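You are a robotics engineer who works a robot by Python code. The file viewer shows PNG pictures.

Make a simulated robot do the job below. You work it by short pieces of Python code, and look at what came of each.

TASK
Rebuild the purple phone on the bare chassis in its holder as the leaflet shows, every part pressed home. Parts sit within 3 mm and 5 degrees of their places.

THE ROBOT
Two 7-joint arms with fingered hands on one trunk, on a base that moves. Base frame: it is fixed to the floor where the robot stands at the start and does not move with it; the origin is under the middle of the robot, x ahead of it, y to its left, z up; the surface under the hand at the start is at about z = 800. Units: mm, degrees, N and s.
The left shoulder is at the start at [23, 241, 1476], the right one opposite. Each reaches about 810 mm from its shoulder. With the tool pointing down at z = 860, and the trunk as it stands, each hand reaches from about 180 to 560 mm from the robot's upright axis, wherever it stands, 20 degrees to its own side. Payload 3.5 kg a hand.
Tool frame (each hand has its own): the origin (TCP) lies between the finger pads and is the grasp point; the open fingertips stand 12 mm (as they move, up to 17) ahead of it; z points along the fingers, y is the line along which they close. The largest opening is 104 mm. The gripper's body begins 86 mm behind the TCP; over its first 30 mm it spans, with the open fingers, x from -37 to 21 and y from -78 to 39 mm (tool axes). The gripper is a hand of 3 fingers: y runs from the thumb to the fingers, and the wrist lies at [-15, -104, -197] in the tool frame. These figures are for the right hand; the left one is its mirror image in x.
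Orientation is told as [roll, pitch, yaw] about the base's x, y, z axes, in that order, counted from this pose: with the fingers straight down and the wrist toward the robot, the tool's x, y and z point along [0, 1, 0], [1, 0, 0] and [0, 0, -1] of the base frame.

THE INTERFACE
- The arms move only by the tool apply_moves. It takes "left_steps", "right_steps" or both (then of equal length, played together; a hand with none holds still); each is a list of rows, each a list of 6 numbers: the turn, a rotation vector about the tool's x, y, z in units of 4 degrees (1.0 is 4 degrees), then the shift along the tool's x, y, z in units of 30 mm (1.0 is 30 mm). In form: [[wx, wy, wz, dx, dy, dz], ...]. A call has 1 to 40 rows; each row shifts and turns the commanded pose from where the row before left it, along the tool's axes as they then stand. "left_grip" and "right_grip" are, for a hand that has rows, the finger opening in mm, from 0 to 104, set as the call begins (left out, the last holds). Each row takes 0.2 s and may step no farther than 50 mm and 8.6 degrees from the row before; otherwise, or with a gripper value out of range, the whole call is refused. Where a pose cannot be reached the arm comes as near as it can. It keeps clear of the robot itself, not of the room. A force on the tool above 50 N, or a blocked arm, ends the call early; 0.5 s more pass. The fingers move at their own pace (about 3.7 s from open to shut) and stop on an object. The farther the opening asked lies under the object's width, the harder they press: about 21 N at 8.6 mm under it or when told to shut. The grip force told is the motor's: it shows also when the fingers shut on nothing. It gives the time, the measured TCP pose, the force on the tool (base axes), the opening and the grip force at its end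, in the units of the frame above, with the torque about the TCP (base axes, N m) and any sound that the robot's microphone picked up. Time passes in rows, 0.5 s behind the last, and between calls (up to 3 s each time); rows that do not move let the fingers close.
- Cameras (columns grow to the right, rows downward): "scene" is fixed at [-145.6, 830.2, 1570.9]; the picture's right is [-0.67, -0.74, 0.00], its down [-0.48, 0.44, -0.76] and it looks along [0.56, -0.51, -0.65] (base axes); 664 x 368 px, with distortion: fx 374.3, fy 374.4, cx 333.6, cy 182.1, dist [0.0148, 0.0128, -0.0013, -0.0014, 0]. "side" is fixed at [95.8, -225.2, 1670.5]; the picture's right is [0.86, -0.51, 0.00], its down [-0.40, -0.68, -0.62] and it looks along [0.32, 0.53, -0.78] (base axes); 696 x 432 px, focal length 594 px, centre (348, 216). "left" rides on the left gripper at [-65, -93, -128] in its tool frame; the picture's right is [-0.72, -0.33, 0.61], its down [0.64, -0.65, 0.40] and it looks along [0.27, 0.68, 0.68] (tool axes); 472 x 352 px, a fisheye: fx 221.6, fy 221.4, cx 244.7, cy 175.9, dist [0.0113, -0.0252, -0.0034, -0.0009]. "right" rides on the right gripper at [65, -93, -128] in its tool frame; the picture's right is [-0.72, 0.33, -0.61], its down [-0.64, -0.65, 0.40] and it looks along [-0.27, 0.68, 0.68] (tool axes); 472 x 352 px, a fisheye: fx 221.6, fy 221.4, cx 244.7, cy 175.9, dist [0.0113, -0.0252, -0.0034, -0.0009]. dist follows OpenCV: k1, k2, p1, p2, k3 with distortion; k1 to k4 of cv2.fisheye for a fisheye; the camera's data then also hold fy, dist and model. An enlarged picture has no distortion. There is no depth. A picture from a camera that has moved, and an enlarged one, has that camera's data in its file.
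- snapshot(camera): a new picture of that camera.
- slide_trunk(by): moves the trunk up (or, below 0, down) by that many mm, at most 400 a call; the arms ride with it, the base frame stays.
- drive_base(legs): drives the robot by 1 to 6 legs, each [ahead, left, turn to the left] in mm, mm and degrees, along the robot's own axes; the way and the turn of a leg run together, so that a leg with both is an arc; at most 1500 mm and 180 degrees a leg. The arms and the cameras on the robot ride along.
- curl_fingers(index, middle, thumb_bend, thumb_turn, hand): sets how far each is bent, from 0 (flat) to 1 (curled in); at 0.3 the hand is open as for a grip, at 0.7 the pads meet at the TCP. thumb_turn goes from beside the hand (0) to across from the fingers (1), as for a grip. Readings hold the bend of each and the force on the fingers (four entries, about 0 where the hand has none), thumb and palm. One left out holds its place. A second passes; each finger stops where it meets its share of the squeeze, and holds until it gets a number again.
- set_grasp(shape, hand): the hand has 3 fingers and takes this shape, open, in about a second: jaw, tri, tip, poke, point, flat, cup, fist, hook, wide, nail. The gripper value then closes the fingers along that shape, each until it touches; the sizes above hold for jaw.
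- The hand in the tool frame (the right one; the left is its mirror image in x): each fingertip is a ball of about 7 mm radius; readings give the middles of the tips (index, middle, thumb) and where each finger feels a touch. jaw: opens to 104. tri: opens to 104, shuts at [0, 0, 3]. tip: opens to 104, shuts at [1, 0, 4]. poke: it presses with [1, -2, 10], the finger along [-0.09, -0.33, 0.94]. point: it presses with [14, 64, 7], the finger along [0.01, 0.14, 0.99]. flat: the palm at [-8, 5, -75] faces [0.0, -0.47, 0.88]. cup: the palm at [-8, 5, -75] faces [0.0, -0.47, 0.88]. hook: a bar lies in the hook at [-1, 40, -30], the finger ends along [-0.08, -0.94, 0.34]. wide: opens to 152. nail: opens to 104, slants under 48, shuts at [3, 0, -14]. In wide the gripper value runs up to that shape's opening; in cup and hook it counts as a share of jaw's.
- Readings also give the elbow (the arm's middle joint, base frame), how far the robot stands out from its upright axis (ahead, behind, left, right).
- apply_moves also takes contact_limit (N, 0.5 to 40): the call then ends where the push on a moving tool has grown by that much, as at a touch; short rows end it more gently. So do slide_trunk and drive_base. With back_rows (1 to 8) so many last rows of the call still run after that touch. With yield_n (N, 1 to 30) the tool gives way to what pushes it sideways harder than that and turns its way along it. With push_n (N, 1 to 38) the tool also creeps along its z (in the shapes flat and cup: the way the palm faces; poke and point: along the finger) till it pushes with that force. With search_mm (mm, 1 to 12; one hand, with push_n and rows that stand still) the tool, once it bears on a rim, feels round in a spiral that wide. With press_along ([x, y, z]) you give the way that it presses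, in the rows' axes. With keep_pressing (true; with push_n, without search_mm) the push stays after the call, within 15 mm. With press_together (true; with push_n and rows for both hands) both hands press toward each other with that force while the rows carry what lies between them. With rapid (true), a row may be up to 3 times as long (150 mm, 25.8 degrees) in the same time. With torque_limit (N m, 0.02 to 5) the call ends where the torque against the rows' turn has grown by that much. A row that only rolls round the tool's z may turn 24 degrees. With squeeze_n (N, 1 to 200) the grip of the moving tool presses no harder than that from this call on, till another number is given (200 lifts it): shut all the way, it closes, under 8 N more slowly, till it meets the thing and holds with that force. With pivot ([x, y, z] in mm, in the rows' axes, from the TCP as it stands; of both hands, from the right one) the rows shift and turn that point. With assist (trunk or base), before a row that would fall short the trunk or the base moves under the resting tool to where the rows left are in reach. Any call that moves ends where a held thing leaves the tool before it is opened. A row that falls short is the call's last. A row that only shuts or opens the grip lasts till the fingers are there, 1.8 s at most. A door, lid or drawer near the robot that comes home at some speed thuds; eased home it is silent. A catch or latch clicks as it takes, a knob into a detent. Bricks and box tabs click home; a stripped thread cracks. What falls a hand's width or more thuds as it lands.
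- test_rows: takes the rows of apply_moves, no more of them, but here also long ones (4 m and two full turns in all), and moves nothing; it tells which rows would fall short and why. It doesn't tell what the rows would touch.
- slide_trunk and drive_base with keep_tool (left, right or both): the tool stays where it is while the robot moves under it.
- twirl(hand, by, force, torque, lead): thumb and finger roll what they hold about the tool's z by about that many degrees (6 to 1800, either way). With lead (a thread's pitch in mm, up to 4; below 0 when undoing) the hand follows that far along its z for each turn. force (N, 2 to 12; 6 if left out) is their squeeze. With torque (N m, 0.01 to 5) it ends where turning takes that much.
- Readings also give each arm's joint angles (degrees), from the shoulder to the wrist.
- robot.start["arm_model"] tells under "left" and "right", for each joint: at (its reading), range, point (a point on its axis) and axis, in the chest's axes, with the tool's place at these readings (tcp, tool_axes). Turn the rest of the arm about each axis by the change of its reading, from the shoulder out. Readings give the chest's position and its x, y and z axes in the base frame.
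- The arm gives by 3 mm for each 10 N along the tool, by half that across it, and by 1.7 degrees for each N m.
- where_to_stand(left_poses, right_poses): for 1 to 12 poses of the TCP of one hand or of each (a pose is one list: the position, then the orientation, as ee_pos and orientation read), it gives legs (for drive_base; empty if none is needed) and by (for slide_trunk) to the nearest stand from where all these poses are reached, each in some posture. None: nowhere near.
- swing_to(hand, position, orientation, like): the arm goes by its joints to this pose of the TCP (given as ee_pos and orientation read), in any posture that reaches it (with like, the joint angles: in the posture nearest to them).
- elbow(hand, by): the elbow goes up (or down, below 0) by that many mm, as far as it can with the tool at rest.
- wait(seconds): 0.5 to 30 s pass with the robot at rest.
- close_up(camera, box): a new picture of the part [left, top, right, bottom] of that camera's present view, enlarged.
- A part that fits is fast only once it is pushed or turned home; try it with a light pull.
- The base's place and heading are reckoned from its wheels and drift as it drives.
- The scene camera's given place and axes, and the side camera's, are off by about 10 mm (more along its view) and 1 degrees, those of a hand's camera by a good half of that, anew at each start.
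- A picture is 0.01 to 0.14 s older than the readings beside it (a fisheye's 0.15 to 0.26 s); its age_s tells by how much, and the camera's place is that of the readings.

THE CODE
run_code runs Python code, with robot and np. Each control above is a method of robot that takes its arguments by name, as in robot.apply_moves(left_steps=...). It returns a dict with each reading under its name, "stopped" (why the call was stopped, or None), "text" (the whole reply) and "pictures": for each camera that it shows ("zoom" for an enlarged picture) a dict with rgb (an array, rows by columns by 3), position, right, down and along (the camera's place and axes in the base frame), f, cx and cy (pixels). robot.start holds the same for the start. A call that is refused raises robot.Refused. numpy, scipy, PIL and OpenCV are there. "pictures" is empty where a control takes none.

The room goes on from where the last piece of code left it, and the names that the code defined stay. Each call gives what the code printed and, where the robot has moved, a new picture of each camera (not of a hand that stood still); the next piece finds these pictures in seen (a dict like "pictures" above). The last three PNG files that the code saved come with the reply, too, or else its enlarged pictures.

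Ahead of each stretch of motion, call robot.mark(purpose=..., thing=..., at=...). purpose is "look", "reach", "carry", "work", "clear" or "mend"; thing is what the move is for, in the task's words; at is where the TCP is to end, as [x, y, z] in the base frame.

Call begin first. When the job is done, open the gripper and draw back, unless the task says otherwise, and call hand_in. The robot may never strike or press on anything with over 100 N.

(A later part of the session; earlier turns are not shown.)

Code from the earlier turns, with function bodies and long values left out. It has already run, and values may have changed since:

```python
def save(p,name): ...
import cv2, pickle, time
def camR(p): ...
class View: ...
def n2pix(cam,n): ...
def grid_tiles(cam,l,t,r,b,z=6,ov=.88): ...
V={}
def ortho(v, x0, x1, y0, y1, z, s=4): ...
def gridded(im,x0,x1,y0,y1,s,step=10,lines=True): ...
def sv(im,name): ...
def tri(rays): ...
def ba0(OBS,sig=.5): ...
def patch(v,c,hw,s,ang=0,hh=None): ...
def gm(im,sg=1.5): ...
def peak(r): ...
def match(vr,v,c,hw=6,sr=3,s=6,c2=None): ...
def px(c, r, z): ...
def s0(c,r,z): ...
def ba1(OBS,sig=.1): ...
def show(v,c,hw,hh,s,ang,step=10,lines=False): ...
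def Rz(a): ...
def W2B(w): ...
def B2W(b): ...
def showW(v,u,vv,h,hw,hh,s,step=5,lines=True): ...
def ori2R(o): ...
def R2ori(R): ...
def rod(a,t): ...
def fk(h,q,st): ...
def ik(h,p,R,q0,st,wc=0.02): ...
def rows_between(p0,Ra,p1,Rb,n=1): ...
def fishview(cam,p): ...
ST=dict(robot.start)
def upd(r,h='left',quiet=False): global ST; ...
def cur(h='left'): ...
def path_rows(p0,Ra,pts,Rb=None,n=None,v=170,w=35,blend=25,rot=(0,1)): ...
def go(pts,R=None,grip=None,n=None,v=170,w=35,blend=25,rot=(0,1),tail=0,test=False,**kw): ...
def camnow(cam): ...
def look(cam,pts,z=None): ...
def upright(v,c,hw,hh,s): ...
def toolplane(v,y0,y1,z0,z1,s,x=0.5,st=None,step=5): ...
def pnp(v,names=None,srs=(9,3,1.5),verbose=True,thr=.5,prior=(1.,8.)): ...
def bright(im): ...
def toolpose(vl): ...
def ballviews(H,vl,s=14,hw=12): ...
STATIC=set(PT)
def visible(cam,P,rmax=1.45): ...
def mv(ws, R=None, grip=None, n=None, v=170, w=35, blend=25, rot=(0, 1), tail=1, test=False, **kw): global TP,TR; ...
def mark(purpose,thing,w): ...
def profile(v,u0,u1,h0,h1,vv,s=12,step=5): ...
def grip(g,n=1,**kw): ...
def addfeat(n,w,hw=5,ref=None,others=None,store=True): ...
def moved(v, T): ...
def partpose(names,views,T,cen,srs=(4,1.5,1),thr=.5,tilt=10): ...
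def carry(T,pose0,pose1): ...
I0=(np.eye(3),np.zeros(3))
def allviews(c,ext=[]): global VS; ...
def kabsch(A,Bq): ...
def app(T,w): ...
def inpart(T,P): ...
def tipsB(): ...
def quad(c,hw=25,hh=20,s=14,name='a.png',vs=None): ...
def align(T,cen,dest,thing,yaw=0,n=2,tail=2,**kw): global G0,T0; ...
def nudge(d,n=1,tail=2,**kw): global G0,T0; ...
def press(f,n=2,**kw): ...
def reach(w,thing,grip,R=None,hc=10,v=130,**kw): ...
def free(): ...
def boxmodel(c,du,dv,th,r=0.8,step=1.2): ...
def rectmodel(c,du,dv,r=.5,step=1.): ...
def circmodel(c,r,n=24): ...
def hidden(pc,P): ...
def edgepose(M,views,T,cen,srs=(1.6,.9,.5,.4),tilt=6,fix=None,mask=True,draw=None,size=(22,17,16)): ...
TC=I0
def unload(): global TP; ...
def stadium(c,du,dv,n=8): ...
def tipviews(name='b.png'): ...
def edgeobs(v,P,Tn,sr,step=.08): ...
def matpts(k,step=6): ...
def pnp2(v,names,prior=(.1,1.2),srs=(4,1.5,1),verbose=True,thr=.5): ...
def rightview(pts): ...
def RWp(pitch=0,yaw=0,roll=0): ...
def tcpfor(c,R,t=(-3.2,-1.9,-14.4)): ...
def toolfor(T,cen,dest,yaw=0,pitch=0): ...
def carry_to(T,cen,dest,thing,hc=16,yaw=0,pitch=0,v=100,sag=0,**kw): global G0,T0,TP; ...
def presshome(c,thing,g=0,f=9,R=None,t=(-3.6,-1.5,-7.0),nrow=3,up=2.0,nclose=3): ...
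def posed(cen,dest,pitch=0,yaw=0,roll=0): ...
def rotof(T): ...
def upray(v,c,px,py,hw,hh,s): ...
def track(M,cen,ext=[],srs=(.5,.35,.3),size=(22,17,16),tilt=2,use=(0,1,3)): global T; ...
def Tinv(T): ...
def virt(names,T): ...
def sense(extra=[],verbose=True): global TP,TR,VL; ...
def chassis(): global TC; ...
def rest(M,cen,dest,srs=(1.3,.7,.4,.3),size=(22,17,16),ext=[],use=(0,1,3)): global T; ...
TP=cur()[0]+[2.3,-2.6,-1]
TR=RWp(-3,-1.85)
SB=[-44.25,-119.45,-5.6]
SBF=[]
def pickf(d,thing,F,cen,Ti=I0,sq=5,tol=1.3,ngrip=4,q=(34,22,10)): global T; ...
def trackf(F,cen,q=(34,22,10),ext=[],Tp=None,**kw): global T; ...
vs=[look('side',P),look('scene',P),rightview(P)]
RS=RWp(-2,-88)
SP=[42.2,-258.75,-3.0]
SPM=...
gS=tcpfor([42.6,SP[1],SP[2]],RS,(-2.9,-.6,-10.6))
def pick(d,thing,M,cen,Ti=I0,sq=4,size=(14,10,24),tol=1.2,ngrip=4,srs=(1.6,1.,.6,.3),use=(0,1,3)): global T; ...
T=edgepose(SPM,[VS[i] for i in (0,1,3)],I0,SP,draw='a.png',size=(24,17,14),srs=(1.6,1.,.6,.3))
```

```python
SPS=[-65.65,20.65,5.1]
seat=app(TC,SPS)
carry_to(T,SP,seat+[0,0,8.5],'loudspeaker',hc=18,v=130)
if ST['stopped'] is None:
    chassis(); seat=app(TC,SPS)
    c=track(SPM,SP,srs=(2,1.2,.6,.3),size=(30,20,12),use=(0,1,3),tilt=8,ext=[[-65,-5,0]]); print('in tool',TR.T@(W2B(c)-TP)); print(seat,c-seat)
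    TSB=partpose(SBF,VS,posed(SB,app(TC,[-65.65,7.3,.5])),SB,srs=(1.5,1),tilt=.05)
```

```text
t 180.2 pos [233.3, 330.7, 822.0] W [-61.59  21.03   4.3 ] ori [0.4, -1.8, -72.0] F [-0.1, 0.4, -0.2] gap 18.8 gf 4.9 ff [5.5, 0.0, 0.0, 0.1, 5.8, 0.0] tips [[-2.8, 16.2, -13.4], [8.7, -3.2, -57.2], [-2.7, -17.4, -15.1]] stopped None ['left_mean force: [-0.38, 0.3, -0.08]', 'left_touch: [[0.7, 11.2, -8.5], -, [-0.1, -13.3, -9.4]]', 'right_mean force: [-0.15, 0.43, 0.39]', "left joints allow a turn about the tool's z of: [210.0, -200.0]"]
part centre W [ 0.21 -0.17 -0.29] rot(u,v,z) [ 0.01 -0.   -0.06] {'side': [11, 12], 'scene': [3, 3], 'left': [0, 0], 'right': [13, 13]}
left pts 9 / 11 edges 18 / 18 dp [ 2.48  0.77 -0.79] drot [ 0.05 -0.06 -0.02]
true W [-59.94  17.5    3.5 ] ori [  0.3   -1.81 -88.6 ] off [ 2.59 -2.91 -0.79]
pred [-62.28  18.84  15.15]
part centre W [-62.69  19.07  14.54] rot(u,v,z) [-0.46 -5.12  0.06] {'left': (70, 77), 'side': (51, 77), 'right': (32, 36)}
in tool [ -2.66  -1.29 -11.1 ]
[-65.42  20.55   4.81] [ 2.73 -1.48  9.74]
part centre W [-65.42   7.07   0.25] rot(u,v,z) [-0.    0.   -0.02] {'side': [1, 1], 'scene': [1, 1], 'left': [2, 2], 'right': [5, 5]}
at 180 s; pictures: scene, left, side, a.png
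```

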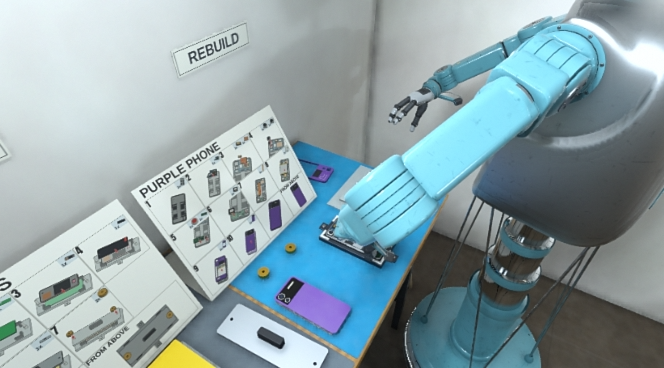

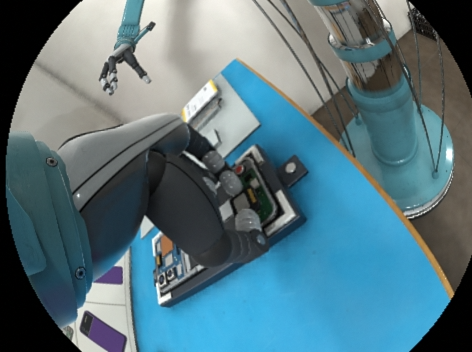

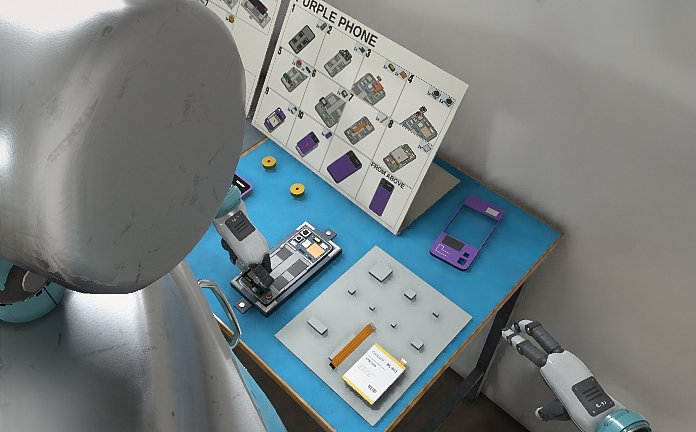

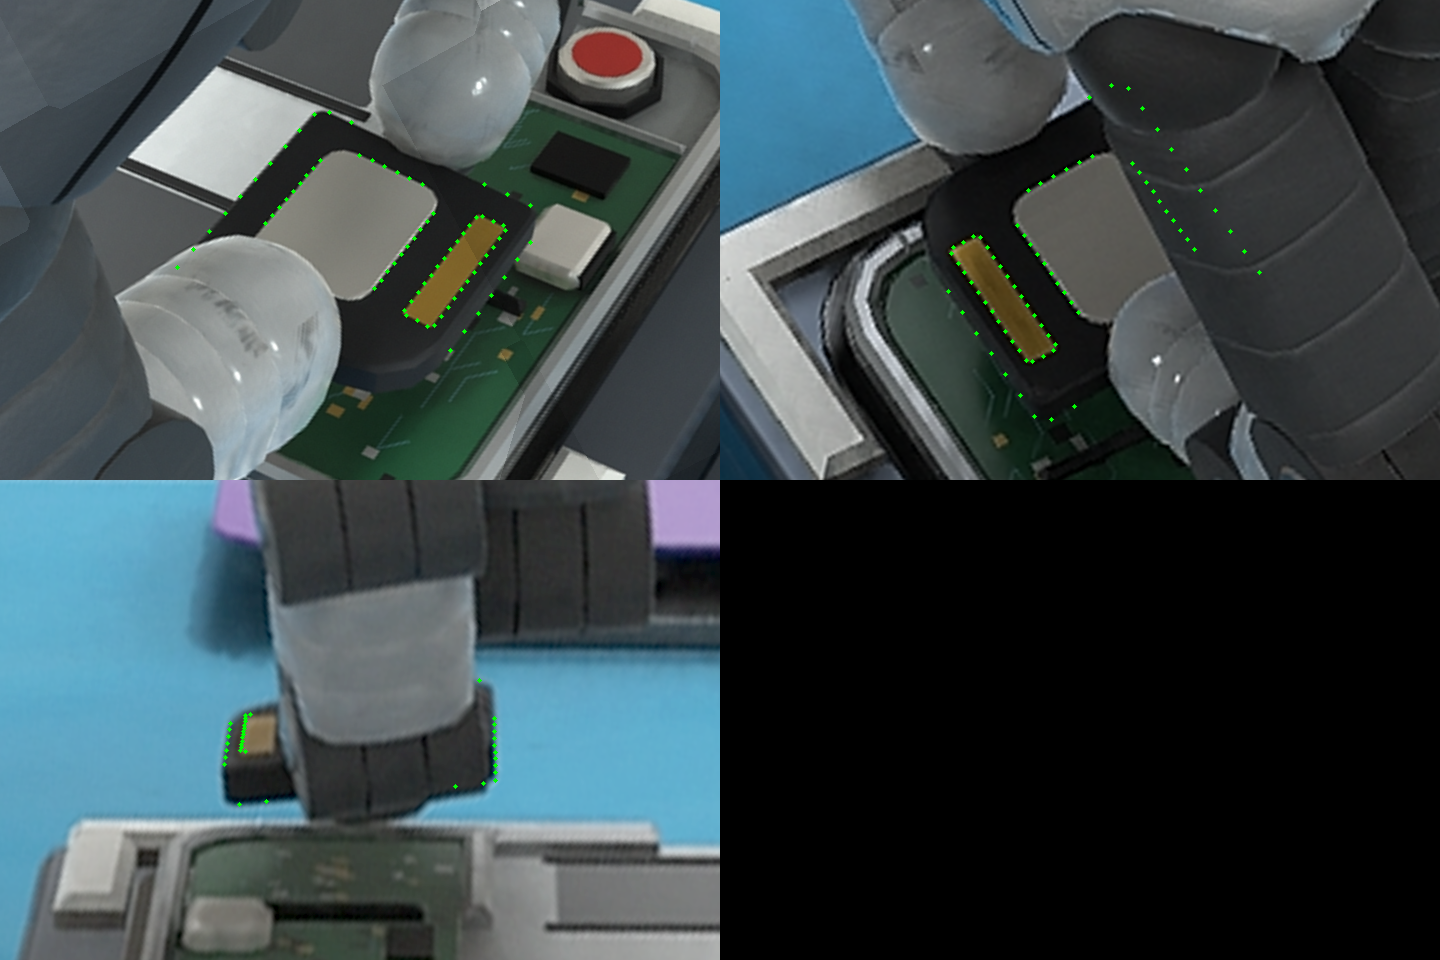

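```python
d=np.array([-2.6,1.4,-6.3]); mark('carry','loudspeaker',B2W(TP)+d)
nudge(d,n=2)
chassis(); seat=app(TC,SPS)
c=track(SPM,SP,srs=(1.2,.6,.3),size=(30,20,12),use=(0,1,3),tilt=8); print('in tool',TR.T@(W2B(c)-TP)); print(seat,c-seat)
```

```text
t 181.1 pos [230.4, 332.1, 814.8] W [-63.97  23.2   -2.9 ] ori [0.4, -1.8, -72.0] F [0.5, 0.1, 0.5] gap 18.8 gf 5.2 ff [5.6, 0.0, 0.0, 0.1, 5.8, 0.0] tips [[-2.8, 16.2, -13.4], [8.7, -3.2, -57.2], [-2.7, -17.4, -15.1]] stopped None ['left_mean force: [0.0, -0.16, -0.1]', 'left_touch: [[1.0, 11.2, -8.2], -, [0.2, -12.6, -8.8]]', 'right_mean force: [0.22, 0.12, 0.47]', "left joints allow a turn about the tool's z of: [210.0, -200.0]"]
part centre W [ 0.19 -0.14 -0.3 ] rot(u,v,z) [ 0.01 -0.   -0.06] {'side': [12, 12], 'scene': [1, 1], 'left': [0, 0], 'right': [13, 13]}
left pts 9 / 11 edges 16 / 16 dp [ 1.96  1.39 -0.23] drot [ 0.05 -0.11 -0.05]
true W [-62.71  20.06  -3.29] ori [  0.25  -1.87 -88.61] off [ 2.1  -2.65 -0.39]
pred [-65.46  21.65   7.75]
part centre W [-65.41  21.39   7.59] rot(u,v,z) [-0.61 -5.39  0.34] {'left': (63, 75), 'side': (29, 77), 'right': (30, 36)}
in tool [ -2.61  -1.03 -10.94]
[-65.44  20.57   4.8 ] [0.03 0.81 2.79]
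at 181 s; pictures: scene, left, side, a.png
```

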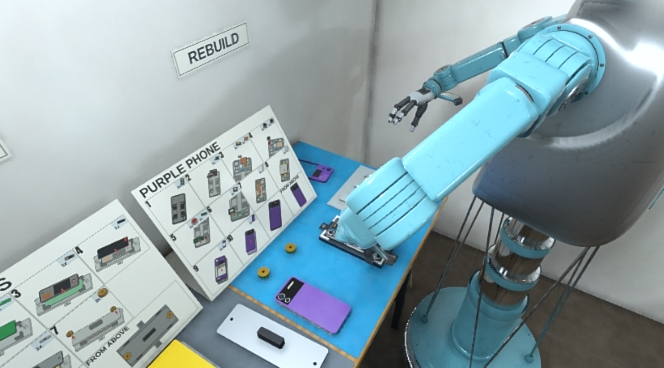

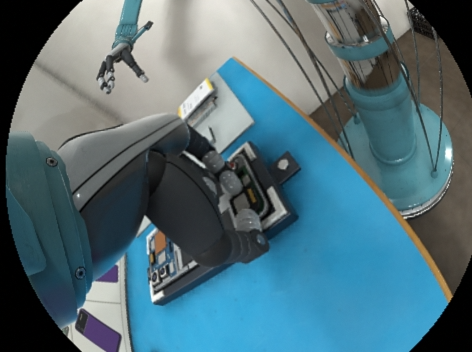

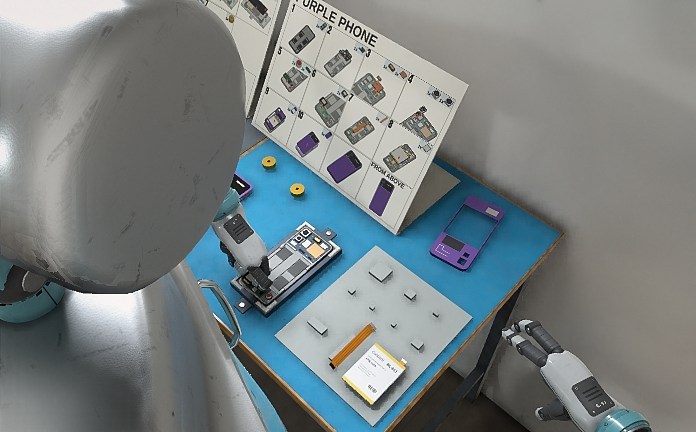

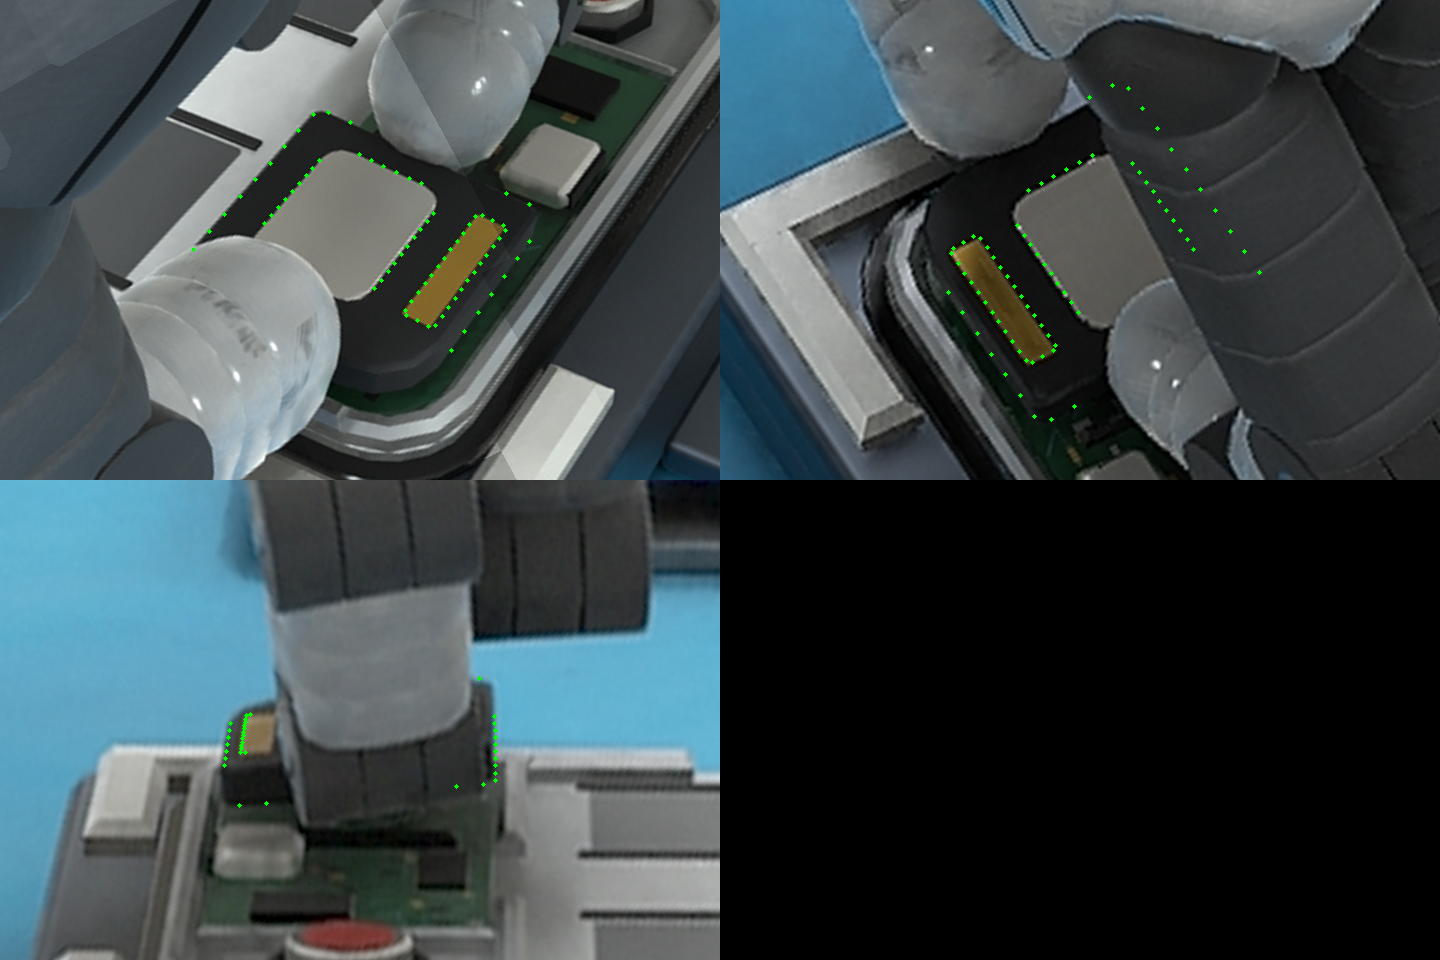

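```python
grip(26,1); chassis(); seat=app(TC,SPS); rest(SPM,SP,seat,size=(30,20,12))
```

```text
t 182.2 pos [230.6, 332.1, 815.0] W [-63.78  23.15  -2.7 ] ori [0.4, -1.8, -72.0] F [-0.2, -0.1, 0.3] gap 25.4 gf 0.0 ff [0.0, 0.0, 0.1, 0.1, 0.1, 0.0] tips [[-2.0, 20.0, -12.3], [9.2, -3.9, -50.0], [-1.6, -21.4, -14.5]] stopped None ['left_mean force: [-0.19, -0.19, -0.1]', 'right_mean force: [-0.18, -0.29, 0.24]', "left joints allow a turn about the tool's z of: [210.0, -200.0]"]
part centre W [ 0.16 -0.11 -0.28] rot(u,v,z) [ 0.01 -0.   -0.05] {'side': [12, 12], 'scene': [1, 2], 'left': [0, 0], 'right': [13, 13]}
left pts 10 / 12 edges 16 / 16 dp [ 2.05  1.28 -0.63] drot [-0.   -0.11 -0.07]
true W [-62.56  19.79  -3.4 ] ori [  0.27  -1.91 -88.64] off [ 2.13 -2.87 -0.7 ]
part centre W [-65.34  20.92   5.18] rot(u,v,z) [0.13 0.43 2.35] {'left': (72, 86), 'side': (65, 89), 'right': (24, 38)}
from seat [0.13 0.31 0.36]
at 182 s; pictures: scene, left, side, a.png
```

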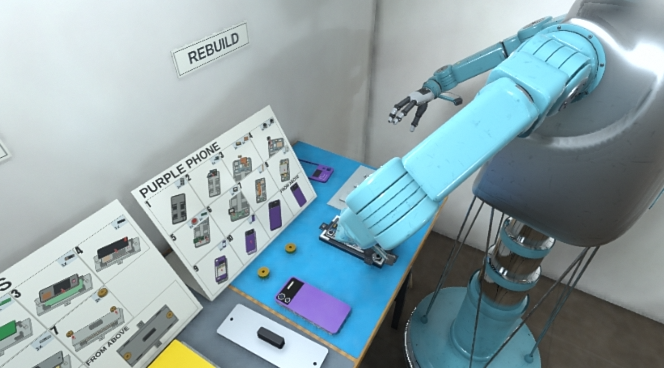

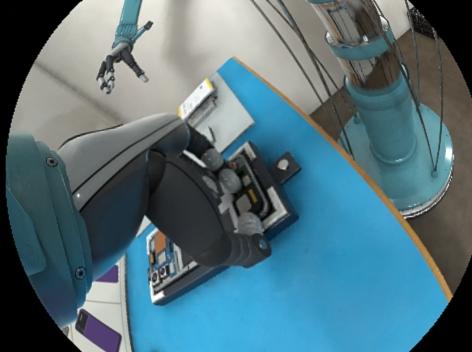

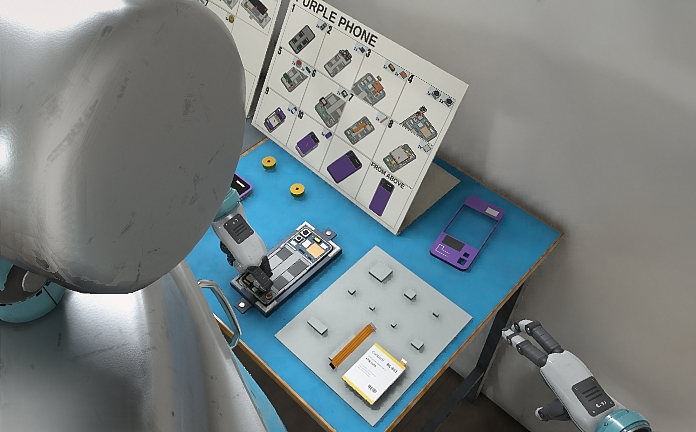

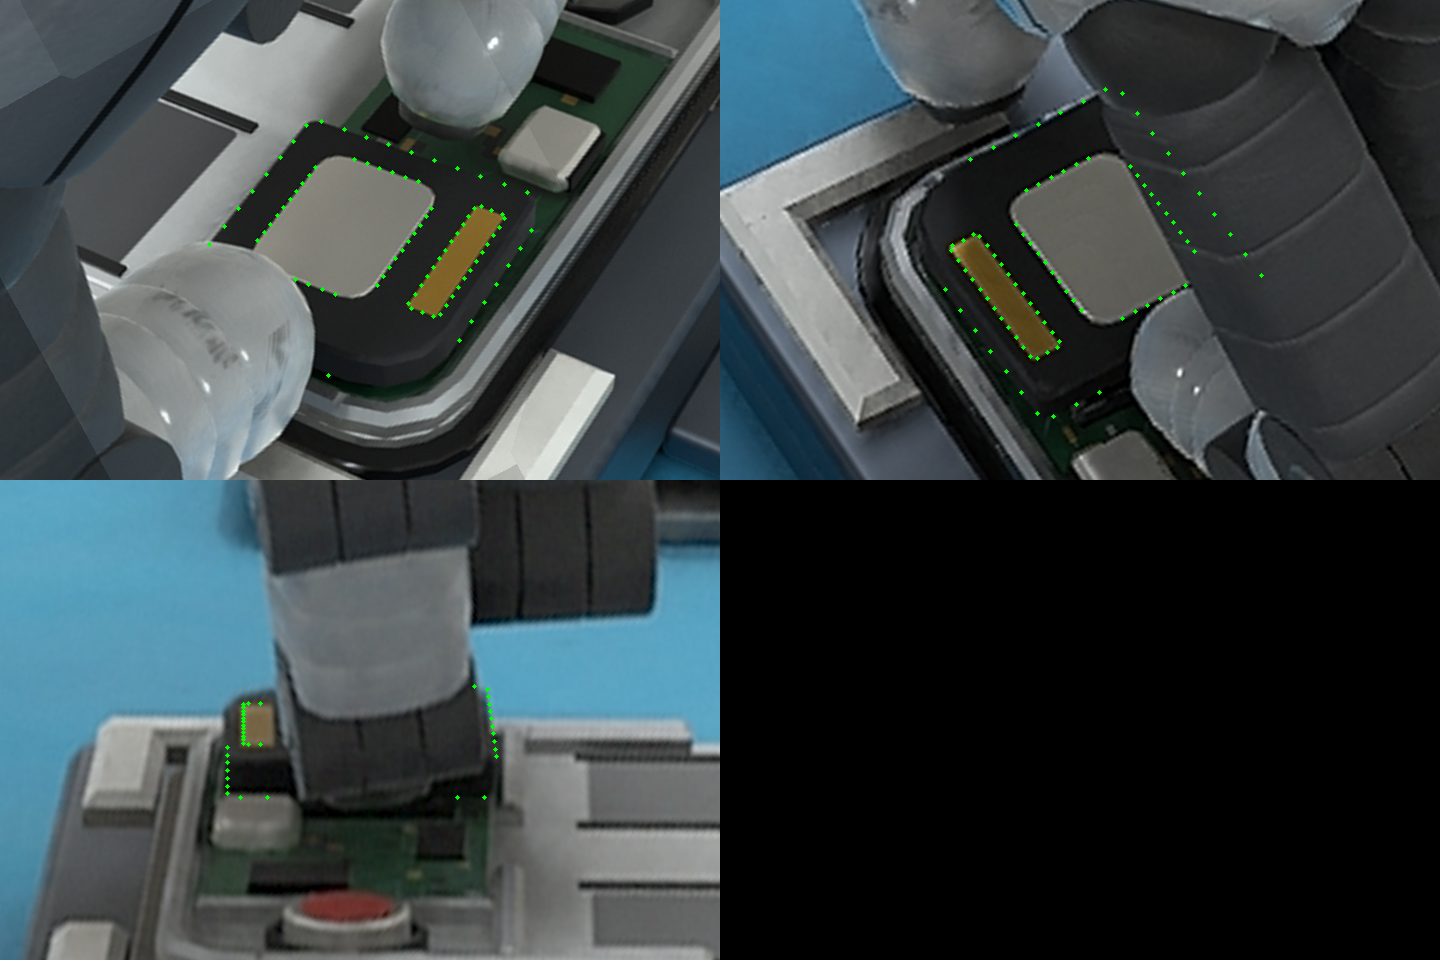

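```python
r=presshome(app(T,SP),'loudspeaker',R=RWp(-3,-88.6),t=(-3.2,-1.5,-7.0),up=2.8,nrow=4)
```

```text
t 182.9 pos [232.1, 332.3, 819.4] W [-62.28  22.91   1.7 ] ori [0.2, -2.5, -72.1] F [-0.1, 0.1, 0.3] gap 25.8 gf 0.1 ff [0.0, 0.0, 0.0, 0.0, 0.0, 0.0] tips [[-2.0, 20.0, -12.3], [9.4, -4.0, -48.4], [-1.6, -21.4, -14.5]] stopped None ["left joints allow a turn about the tool's z of: [210.0, -200.0]"]
t 184.6 pos [232.0, 332.2, 819.3] W [-62.41  22.84   1.6 ] ori [0.2, -2.5, -72.1] F [-0.1, 0.0, 0.4] gap 0.0 gf 3.3 ff [0.0, 0.1, 0.0, 0.0, 0.0, 0.0] tips [[-3.6, 5.5, -12.9], [9.4, -4.0, -48.4], [-3.0, -7.5, -14.0]] stopped None ['left_mean force: [-0.09, -0.1, 0.09]', 'right_mean force: [-0.02, -0.03, 0.05]', "left joints allow a turn about the tool's z of: [210.0, -200.0]"]
t 185.6 pos [232.3, 331.6, 813.8] W [-62.29  22.18  -3.9 ] ori [0.3, -2.6, -72.2] F [0.3, -0.1, 10.0] gap 0.0 gf 2.9 ff [9.5, 0.0, 0.0, 0.0, 6.7, 0.0] tips [[-4.2, 2.3, -14.1], [9.8, -4.0, -53.4], [-1.9, -7.6, -15.5]] stopped None ['left_mean force: [-0.12, 0.38, 4.19]', 'left_touch: [[-6.3, 3.9, -9.0], -, [-2.4, -6.0, -10.5]]', 'right_mean force: [-0.24, -0.07, -0.1]', "left joints allow a turn about the tool's z of: [210.0, -200.0]", 'heard: snap']
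at 186 s; pictures: scene, left, side
```

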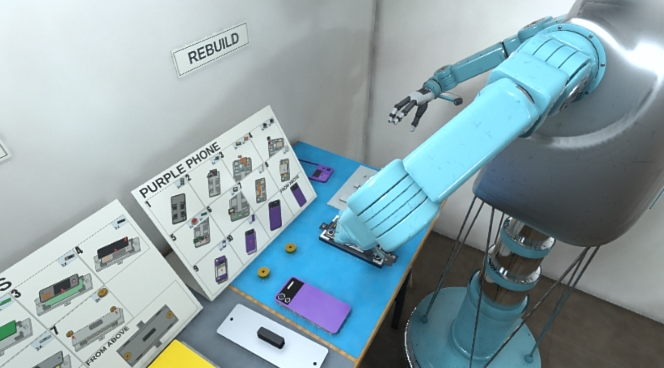

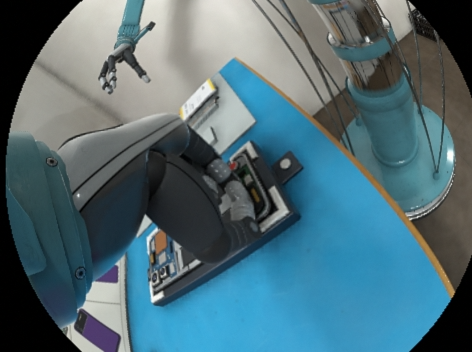

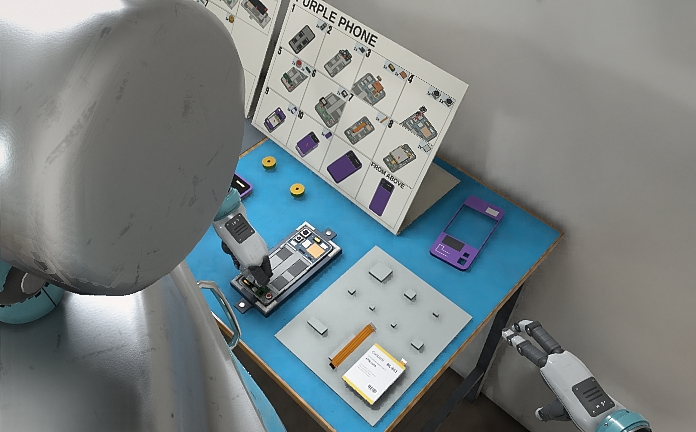

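```python
P=[W2B([u,-186,-9]) for u in(-78,-55,-32,-8,15)]
vs=[look('side',P),look('scene',P),rightview(P)]
sv(np.vstack([upright(vs[0],W2B([-32,-186,-9]),60,45,11),bright(upright(vs[2],W2B([-32,-186,-9]),60,16,11))]),'a.png')
z=robot.close_up(camera='side',box=[330,95,440,185])['pictures']['zoom']['rgb']; sv(cv2.resize(z,None,fx=2,fy=2,interpolation=cv2.INTER_CUBIC),'b.png')
print(list(V.keys()))
```

```text
['side0', 'scene0', 'left0', 'right0', 'left1', 'right1', 'left2', 'right2']
at 186 s; pictures: a.png, b.png
```

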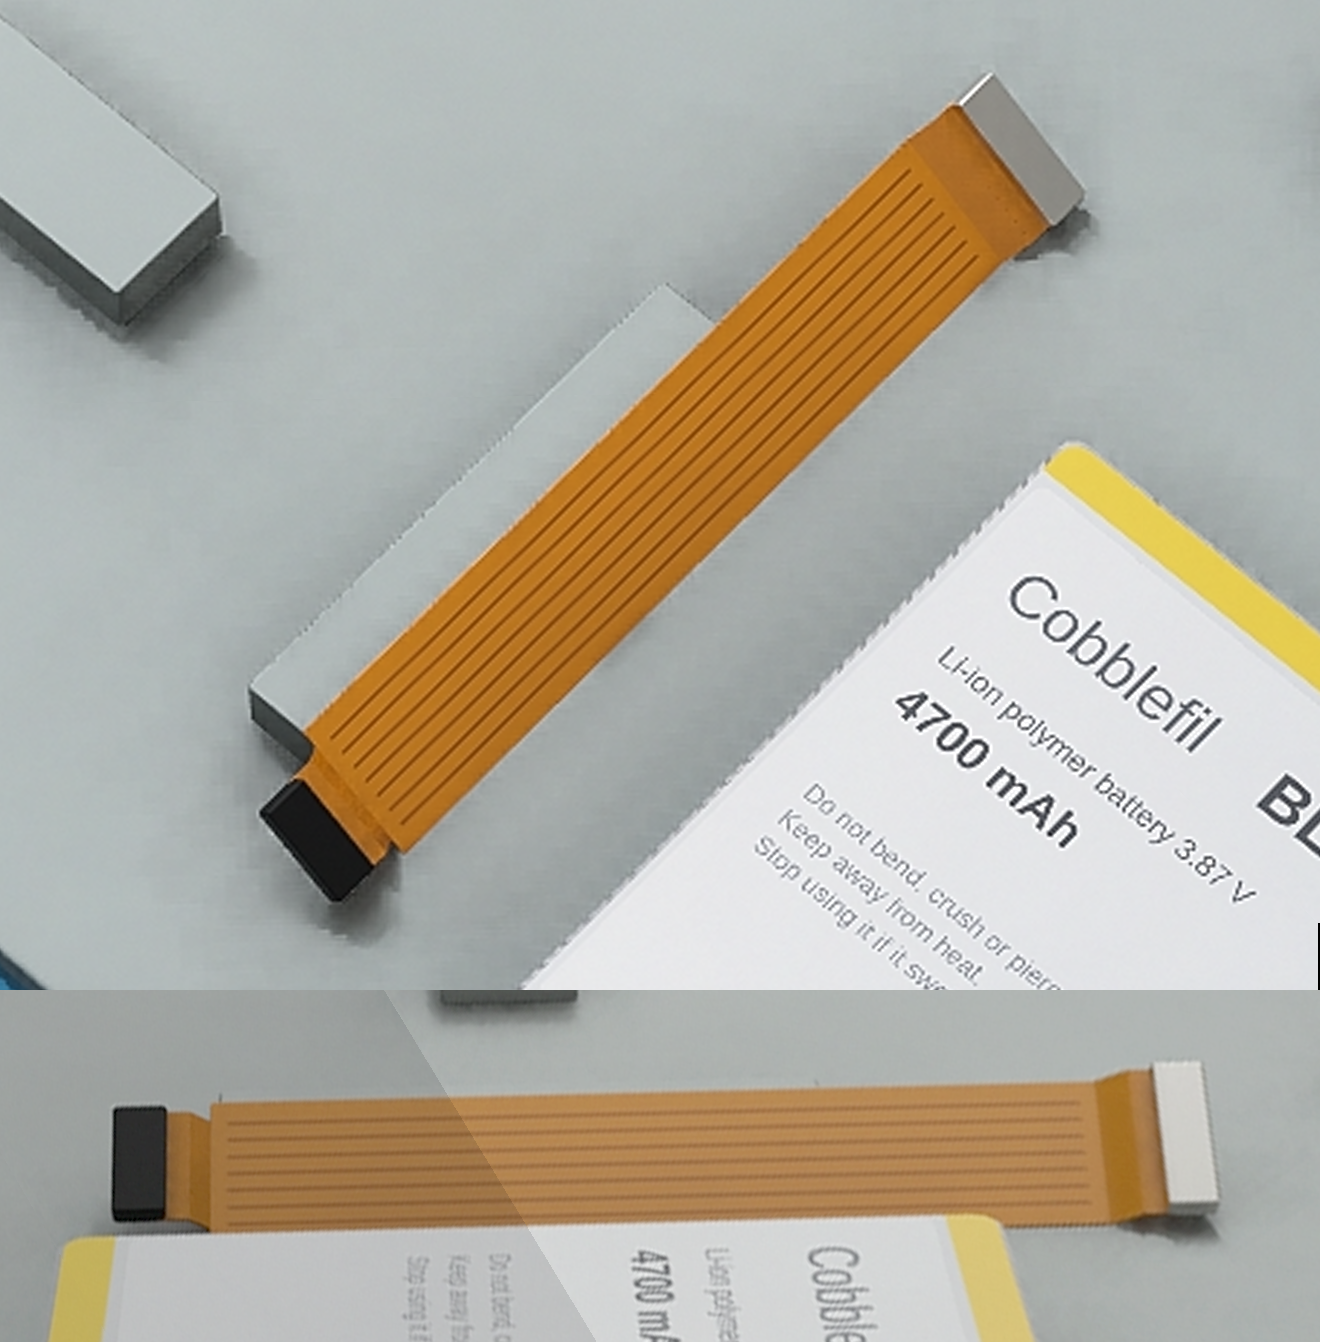

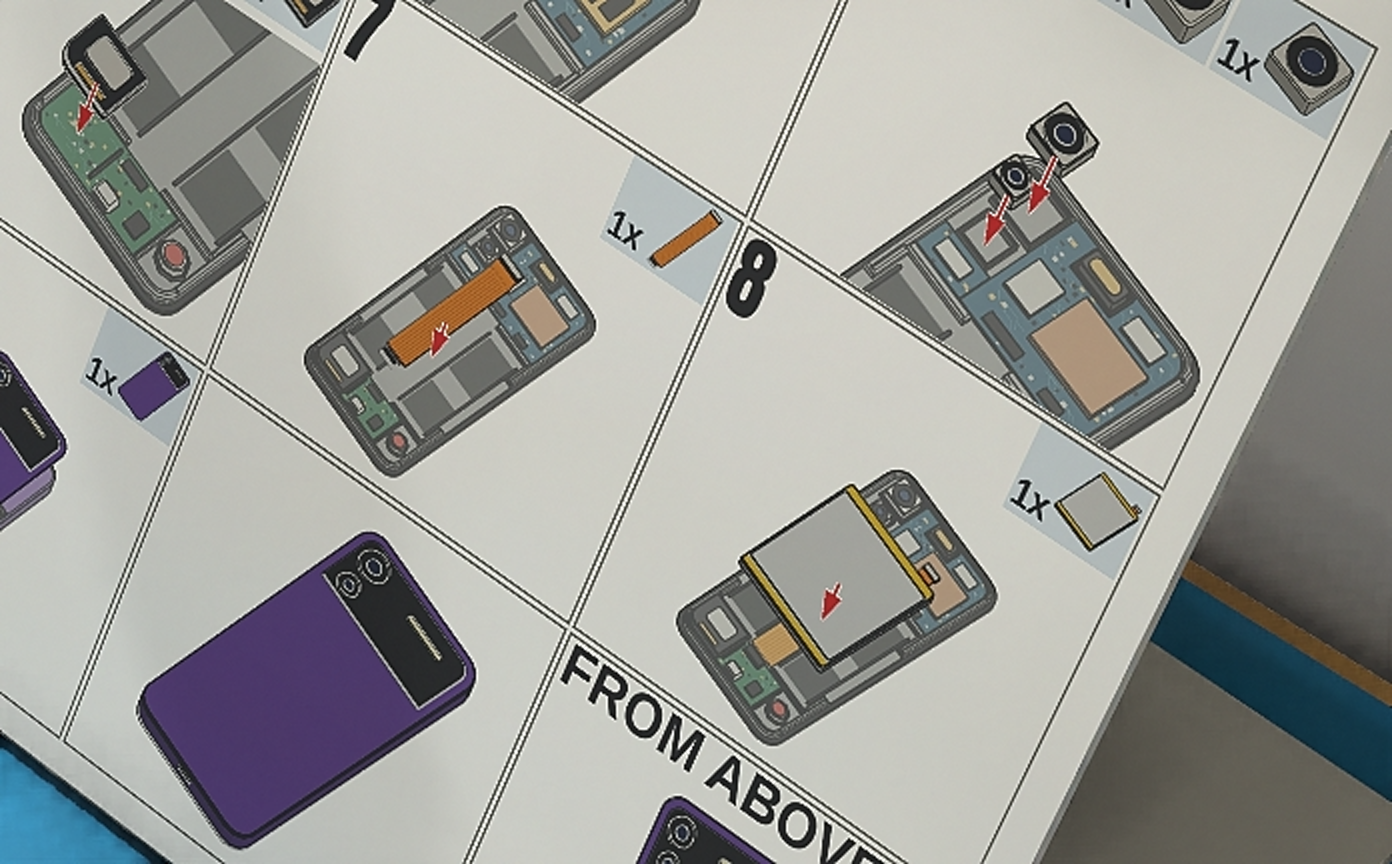

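```python
c0=W2B([-32,-186,-9])
pp=dict(S1=(961,106,1153,1063),S2=(993,73,1201,1062),S3=(1084,193,1219,1200),S4=(1052,226,1169,1202),B1=(300,780,166,1107),B2=(264,815,113,1107),B3=(339,902,112,1215),B4=(374,868,166,1215),A1=(302,731,211,1104),A2=(906,143,1094,1081),A3=(999,268,1105,1225))
CP={k:B2W(tri([upray(vs[0],c0,a,b,60,45,11),upray(vs[2],c0,c,d-990,60,16,11)])) for k,(a,b,c,d) in pp.items()}
for k,v in CP.items(): print(k,v)
ex=CP['A2']-CP['A1']; ex/=np.linalg.norm(ex); ey=(CP['A2']-CP['A3'])+(CP['S1']-CP['S4'])+(CP['S2']-CP['S3'])+(CP['B1']-CP['B4']); ey-=ex*(ey@ex); ey/=np.linalg.norm(ey); ez=np.cross(ex,ey)
o=(CP['A2']+CP['A3'])/2; Rc=np.c_[ex,ey,ez]; print(Rc,np.degrees(np.arcsin(ey[2])))
for k,v in CP.items(): print(k,(v-o)@Rc)
sv(np.vstack([upright(V['side0'],c0,60,45,6),upright(V['scene0'],c0,60,25,6),upright(V['left1'],c0,60,45,6)]),'a.png')
```

```text
S1 [  13.45 -182.05   -1.71]
S2 [  17.97 -181.93   -1.75]
S3 [  17.91 -193.59  -10.29]
S4 [  13.36 -193.67  -10.32]
B1 [ -76.61 -183.25   -3.19]
B2 [ -81.34 -183.28   -3.03]
B3 [ -81.16 -191.9    -9.66]
B4 [ -76.46 -191.84   -9.87]
A1 [ -72.65 -179.66   -4.54]
A2 [   8.36 -179.98   -4.32]
A3 [   7.97 -192.    -13.25]
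[[ 1.   0.  -0. ]
 [-0.   0.8 -0.6]
 [ 0.   0.6  0.8]] 36.73318125115635
S1 [5.29 7.39 3.3 ]
S2 [9.81 7.47 3.17]
S3 [ 9.77 -6.98  3.3 ]
S4 [ 5.22 -7.07  3.34]
B1 [-84.77   5.41   3.23]
B2 [-89.5    5.47   3.4 ]
B3 [-89.3   -5.4    3.24]
B4 [-84.6   -5.47   3.02]
A1 [-80.83   7.49  -0.02]
A2 [ 0.18  7.49 -0.02]
A3 [-0.18 -7.49  0.02]
at 186 s; pictures: a.png
```

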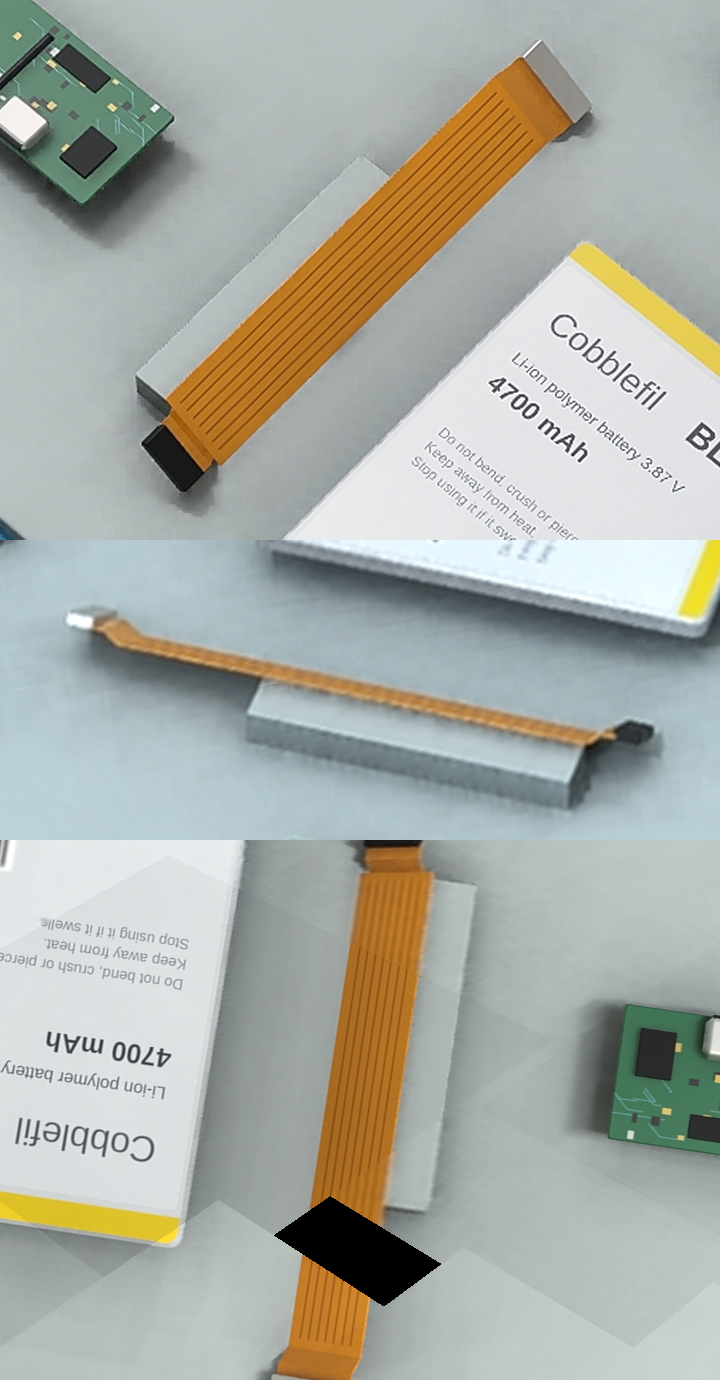

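```python
CB=np.array([0.,0,0])   # cable model in its own frame: origin on the strip's top, at the bend by the silver end
CBM=rectmodel([7.5,0,3.3],4.55,14.45,r=.5,step=1.5)+[m for m in boxmodel([-87.05,0,3.25],4.7,10.9,1.6,r=.5,step=1.5)]
for x in np.linspace(-79,-2,24):
    for sg in(1,-1): CBM.append((np.array([x,sg*7.5,-.1]),np.array([0,sg,0.]),0))
TCB=posed(CB,o,roll=36.7,yaw=-.2)
TCB=edgepose(CBM,[vs[0],vs[2],V['scene0'],V['left1']],TCB,CB,srs=(.6,.3),mask=False)
unload()
RC=RWp(-6,-88)
gP=tcpfor([-28,-182.3,-6.0],RC,(-2.5,-2.3,-6.6)); print(gP)
reach(gP+[0,0,8],'flex cable',None,RC,hc=8,v=140)
allviews([-28,-182,-5],[[10,-186,-8],[-75,-186,-8]]); print(B2W(tipsB())); print(gP-B2W(TP))
quad([-28,-184,-3],40,26,9)
```

```text
part centre W [   8.13 -186.03   -8.7 ] rot(u,v,z) [36.12 -0.09 -0.1 ] {'side': (85, 88), 'right': (65, 88), 'scene': (86, 88), 'left': (70, 88)}
[ -25.4  -185.19  -12.32]
t 188.6 pos [324.2, 145.2, 812.2] W [ -27.56 -182.72   -5.5 ] ori [0.4, -5.6, -71.8] F [0.1, 0.6, 0.1] gap 0.0 gf 3.3 ff [0.0, 0.0, 0.0, 0.0, 0.1, 0.0] tips [[-3.9, 3.5, -14.4], [9.8, -4.0, -53.4], [-1.4, -8.1, -15.0]] stopped None ['left_mean force: [-0.11, -0.1, -0.18]', 'right_mean force: [-0.11, -0.46, 0.4]', "left joints allow a turn about the tool's z of: [220.0, 0.0]"]
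left pts 5 / 5 edges 84 / 86 dp [ 1.47  0.83 -0.49] drot [ 0.12 -0.13 -0.09]
true W [ -26.32 -184.46   -4.86] ori [  0.35  -5.68 -88.24] off [ 1.69 -1.32  0.64]
[[ -30.24 -186.65    9.79]
 [ -17.13 -174.9    47.94]
 [ -28.1  -174.97    9.26]]
[ 0.92 -0.72 -7.46]
at 189 s; pictures: scene, left, side, a.png
```

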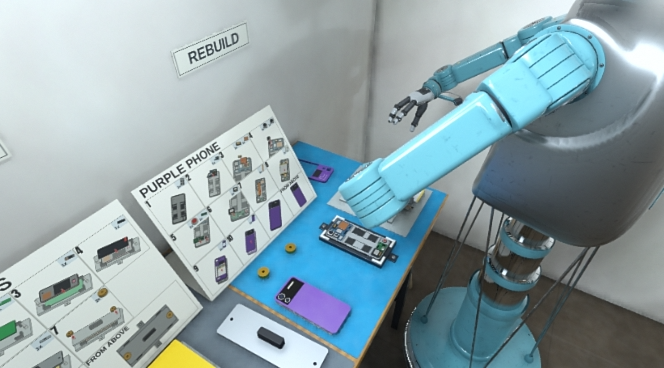

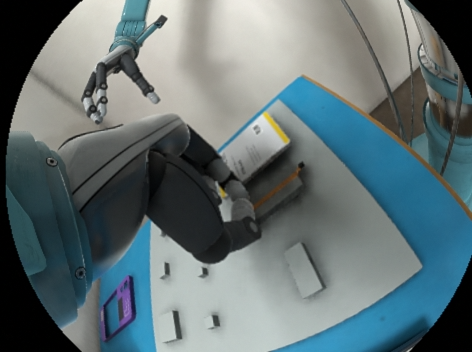

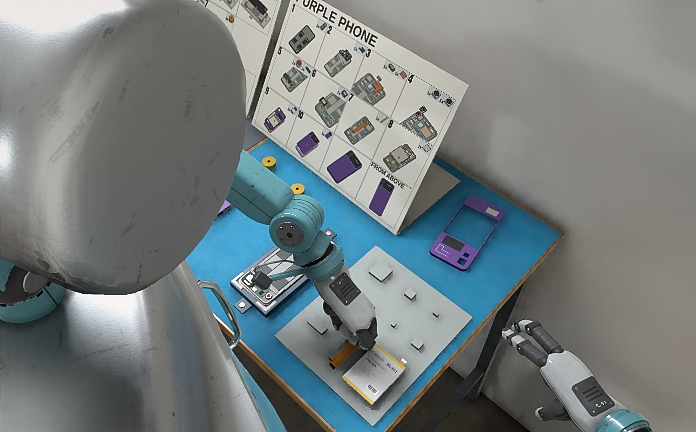

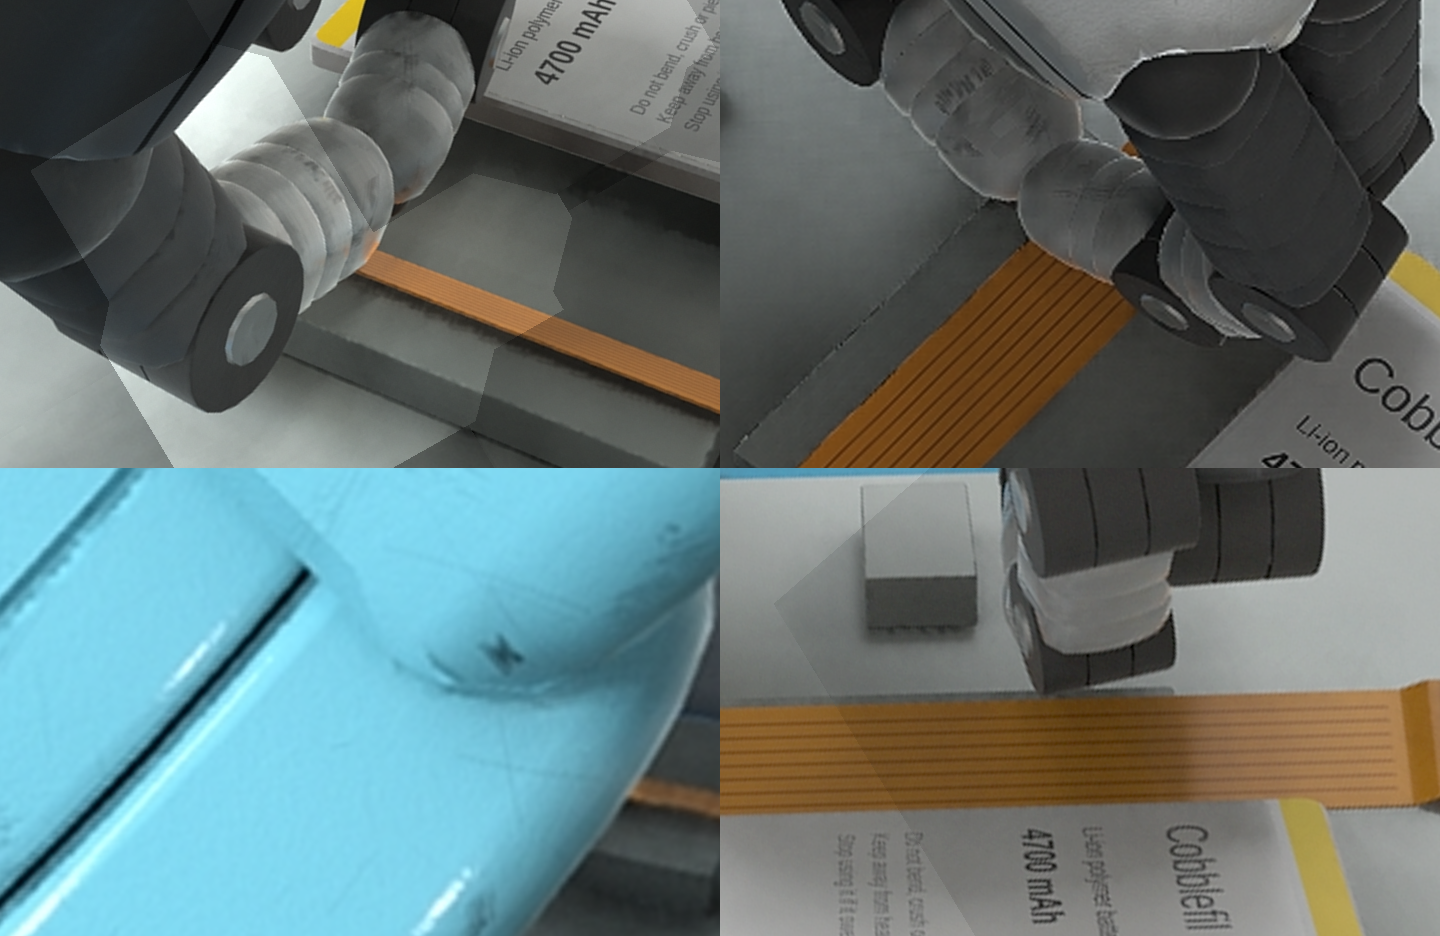

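```python
mark('work','flex cable',gP)
mv([B2W(TP)+[0,-.7,-4.5]],n=1,tail=0)
press(2,4)
def cable(Tp,srs=(2,1.2,.6,.3),use=(0,1,3),tilt=20,size=(60,36,6)):
    global T
    allviews(app(Tp,[-40,0,0]),[app(Tp,[x,0,0]) for x in(-85,-62,-18,6)])
    T=edgepose(CBM,[VS[i] for i in use],Tp,[-40,0,0],srs=srs,tilt=tilt,draw='a.png',size=size); print('origin',app(T,CB),'tips',inpart(T,tipsB())[::2])
cable(posed(CB,[8.1,-186.8,-6.1],roll=3))
```

```text
t 189.2 pos [324.6, 145.1, 810.0] W [ -27.2  -182.93   -7.7 ] ori [0.4, -5.6, -71.8] F [-0.5, -0.3, 0.4] gap 0.0 gf 2.7 ff [0.0, 0.0, 0.0, 0.1, 0.1, 0.1] tips [[-4.5, 3.4, -14.7], [9.8, -4.0, -53.4], [-1.4, -8.1, -15.0]] stopped None ["left joints allow a turn about the tool's z of: [220.0, 0.0]"]
t 190.3 pos [324.7, 144.7, 806.2] W [ -27.22 -183.34  -11.5 ] ori [0.4, -5.7, -71.7] F [-0.7, 0.4, 0.2] gap 0.0 gf 2.9 ff [0.0, 0.1, 0.0, 0.1, 0.0, 0.0] tips [[-4.5, 3.4, -14.7], [9.8, -4.0, -53.4], [-1.4, -8.1, -15.0]] stopped None ['left_mean force: [-0.2, -0.17, 0.06]', 'right_mean force: [0.25, 0.06, 0.15]', "left joints allow a turn about the tool's z of: [220.0, 0.0]"]
left pts 4 / 5 edges 82 / 85 dp [3.36 1.75 1.08] drot [ 0.09 -0.15 -0.06]
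true W [ -26.68 -186.08  -10.92] ori [  0.33  -5.73 -88.22] off [ 1.3  -2.47  0.58]
part centre W [ -31.71 -186.59   -5.67] rot(u,v,z) [8.09 0.69 1.13] {'left': (12, 75), 'side': (21, 78), 'right': (54, 83)}
origin [   8.28 -185.81   -6.15] tips [[-39.64  -0.17   9.82]
 [-36.66  11.11   7.42]]
at 190 s; pictures: scene, left, side, a.png
```

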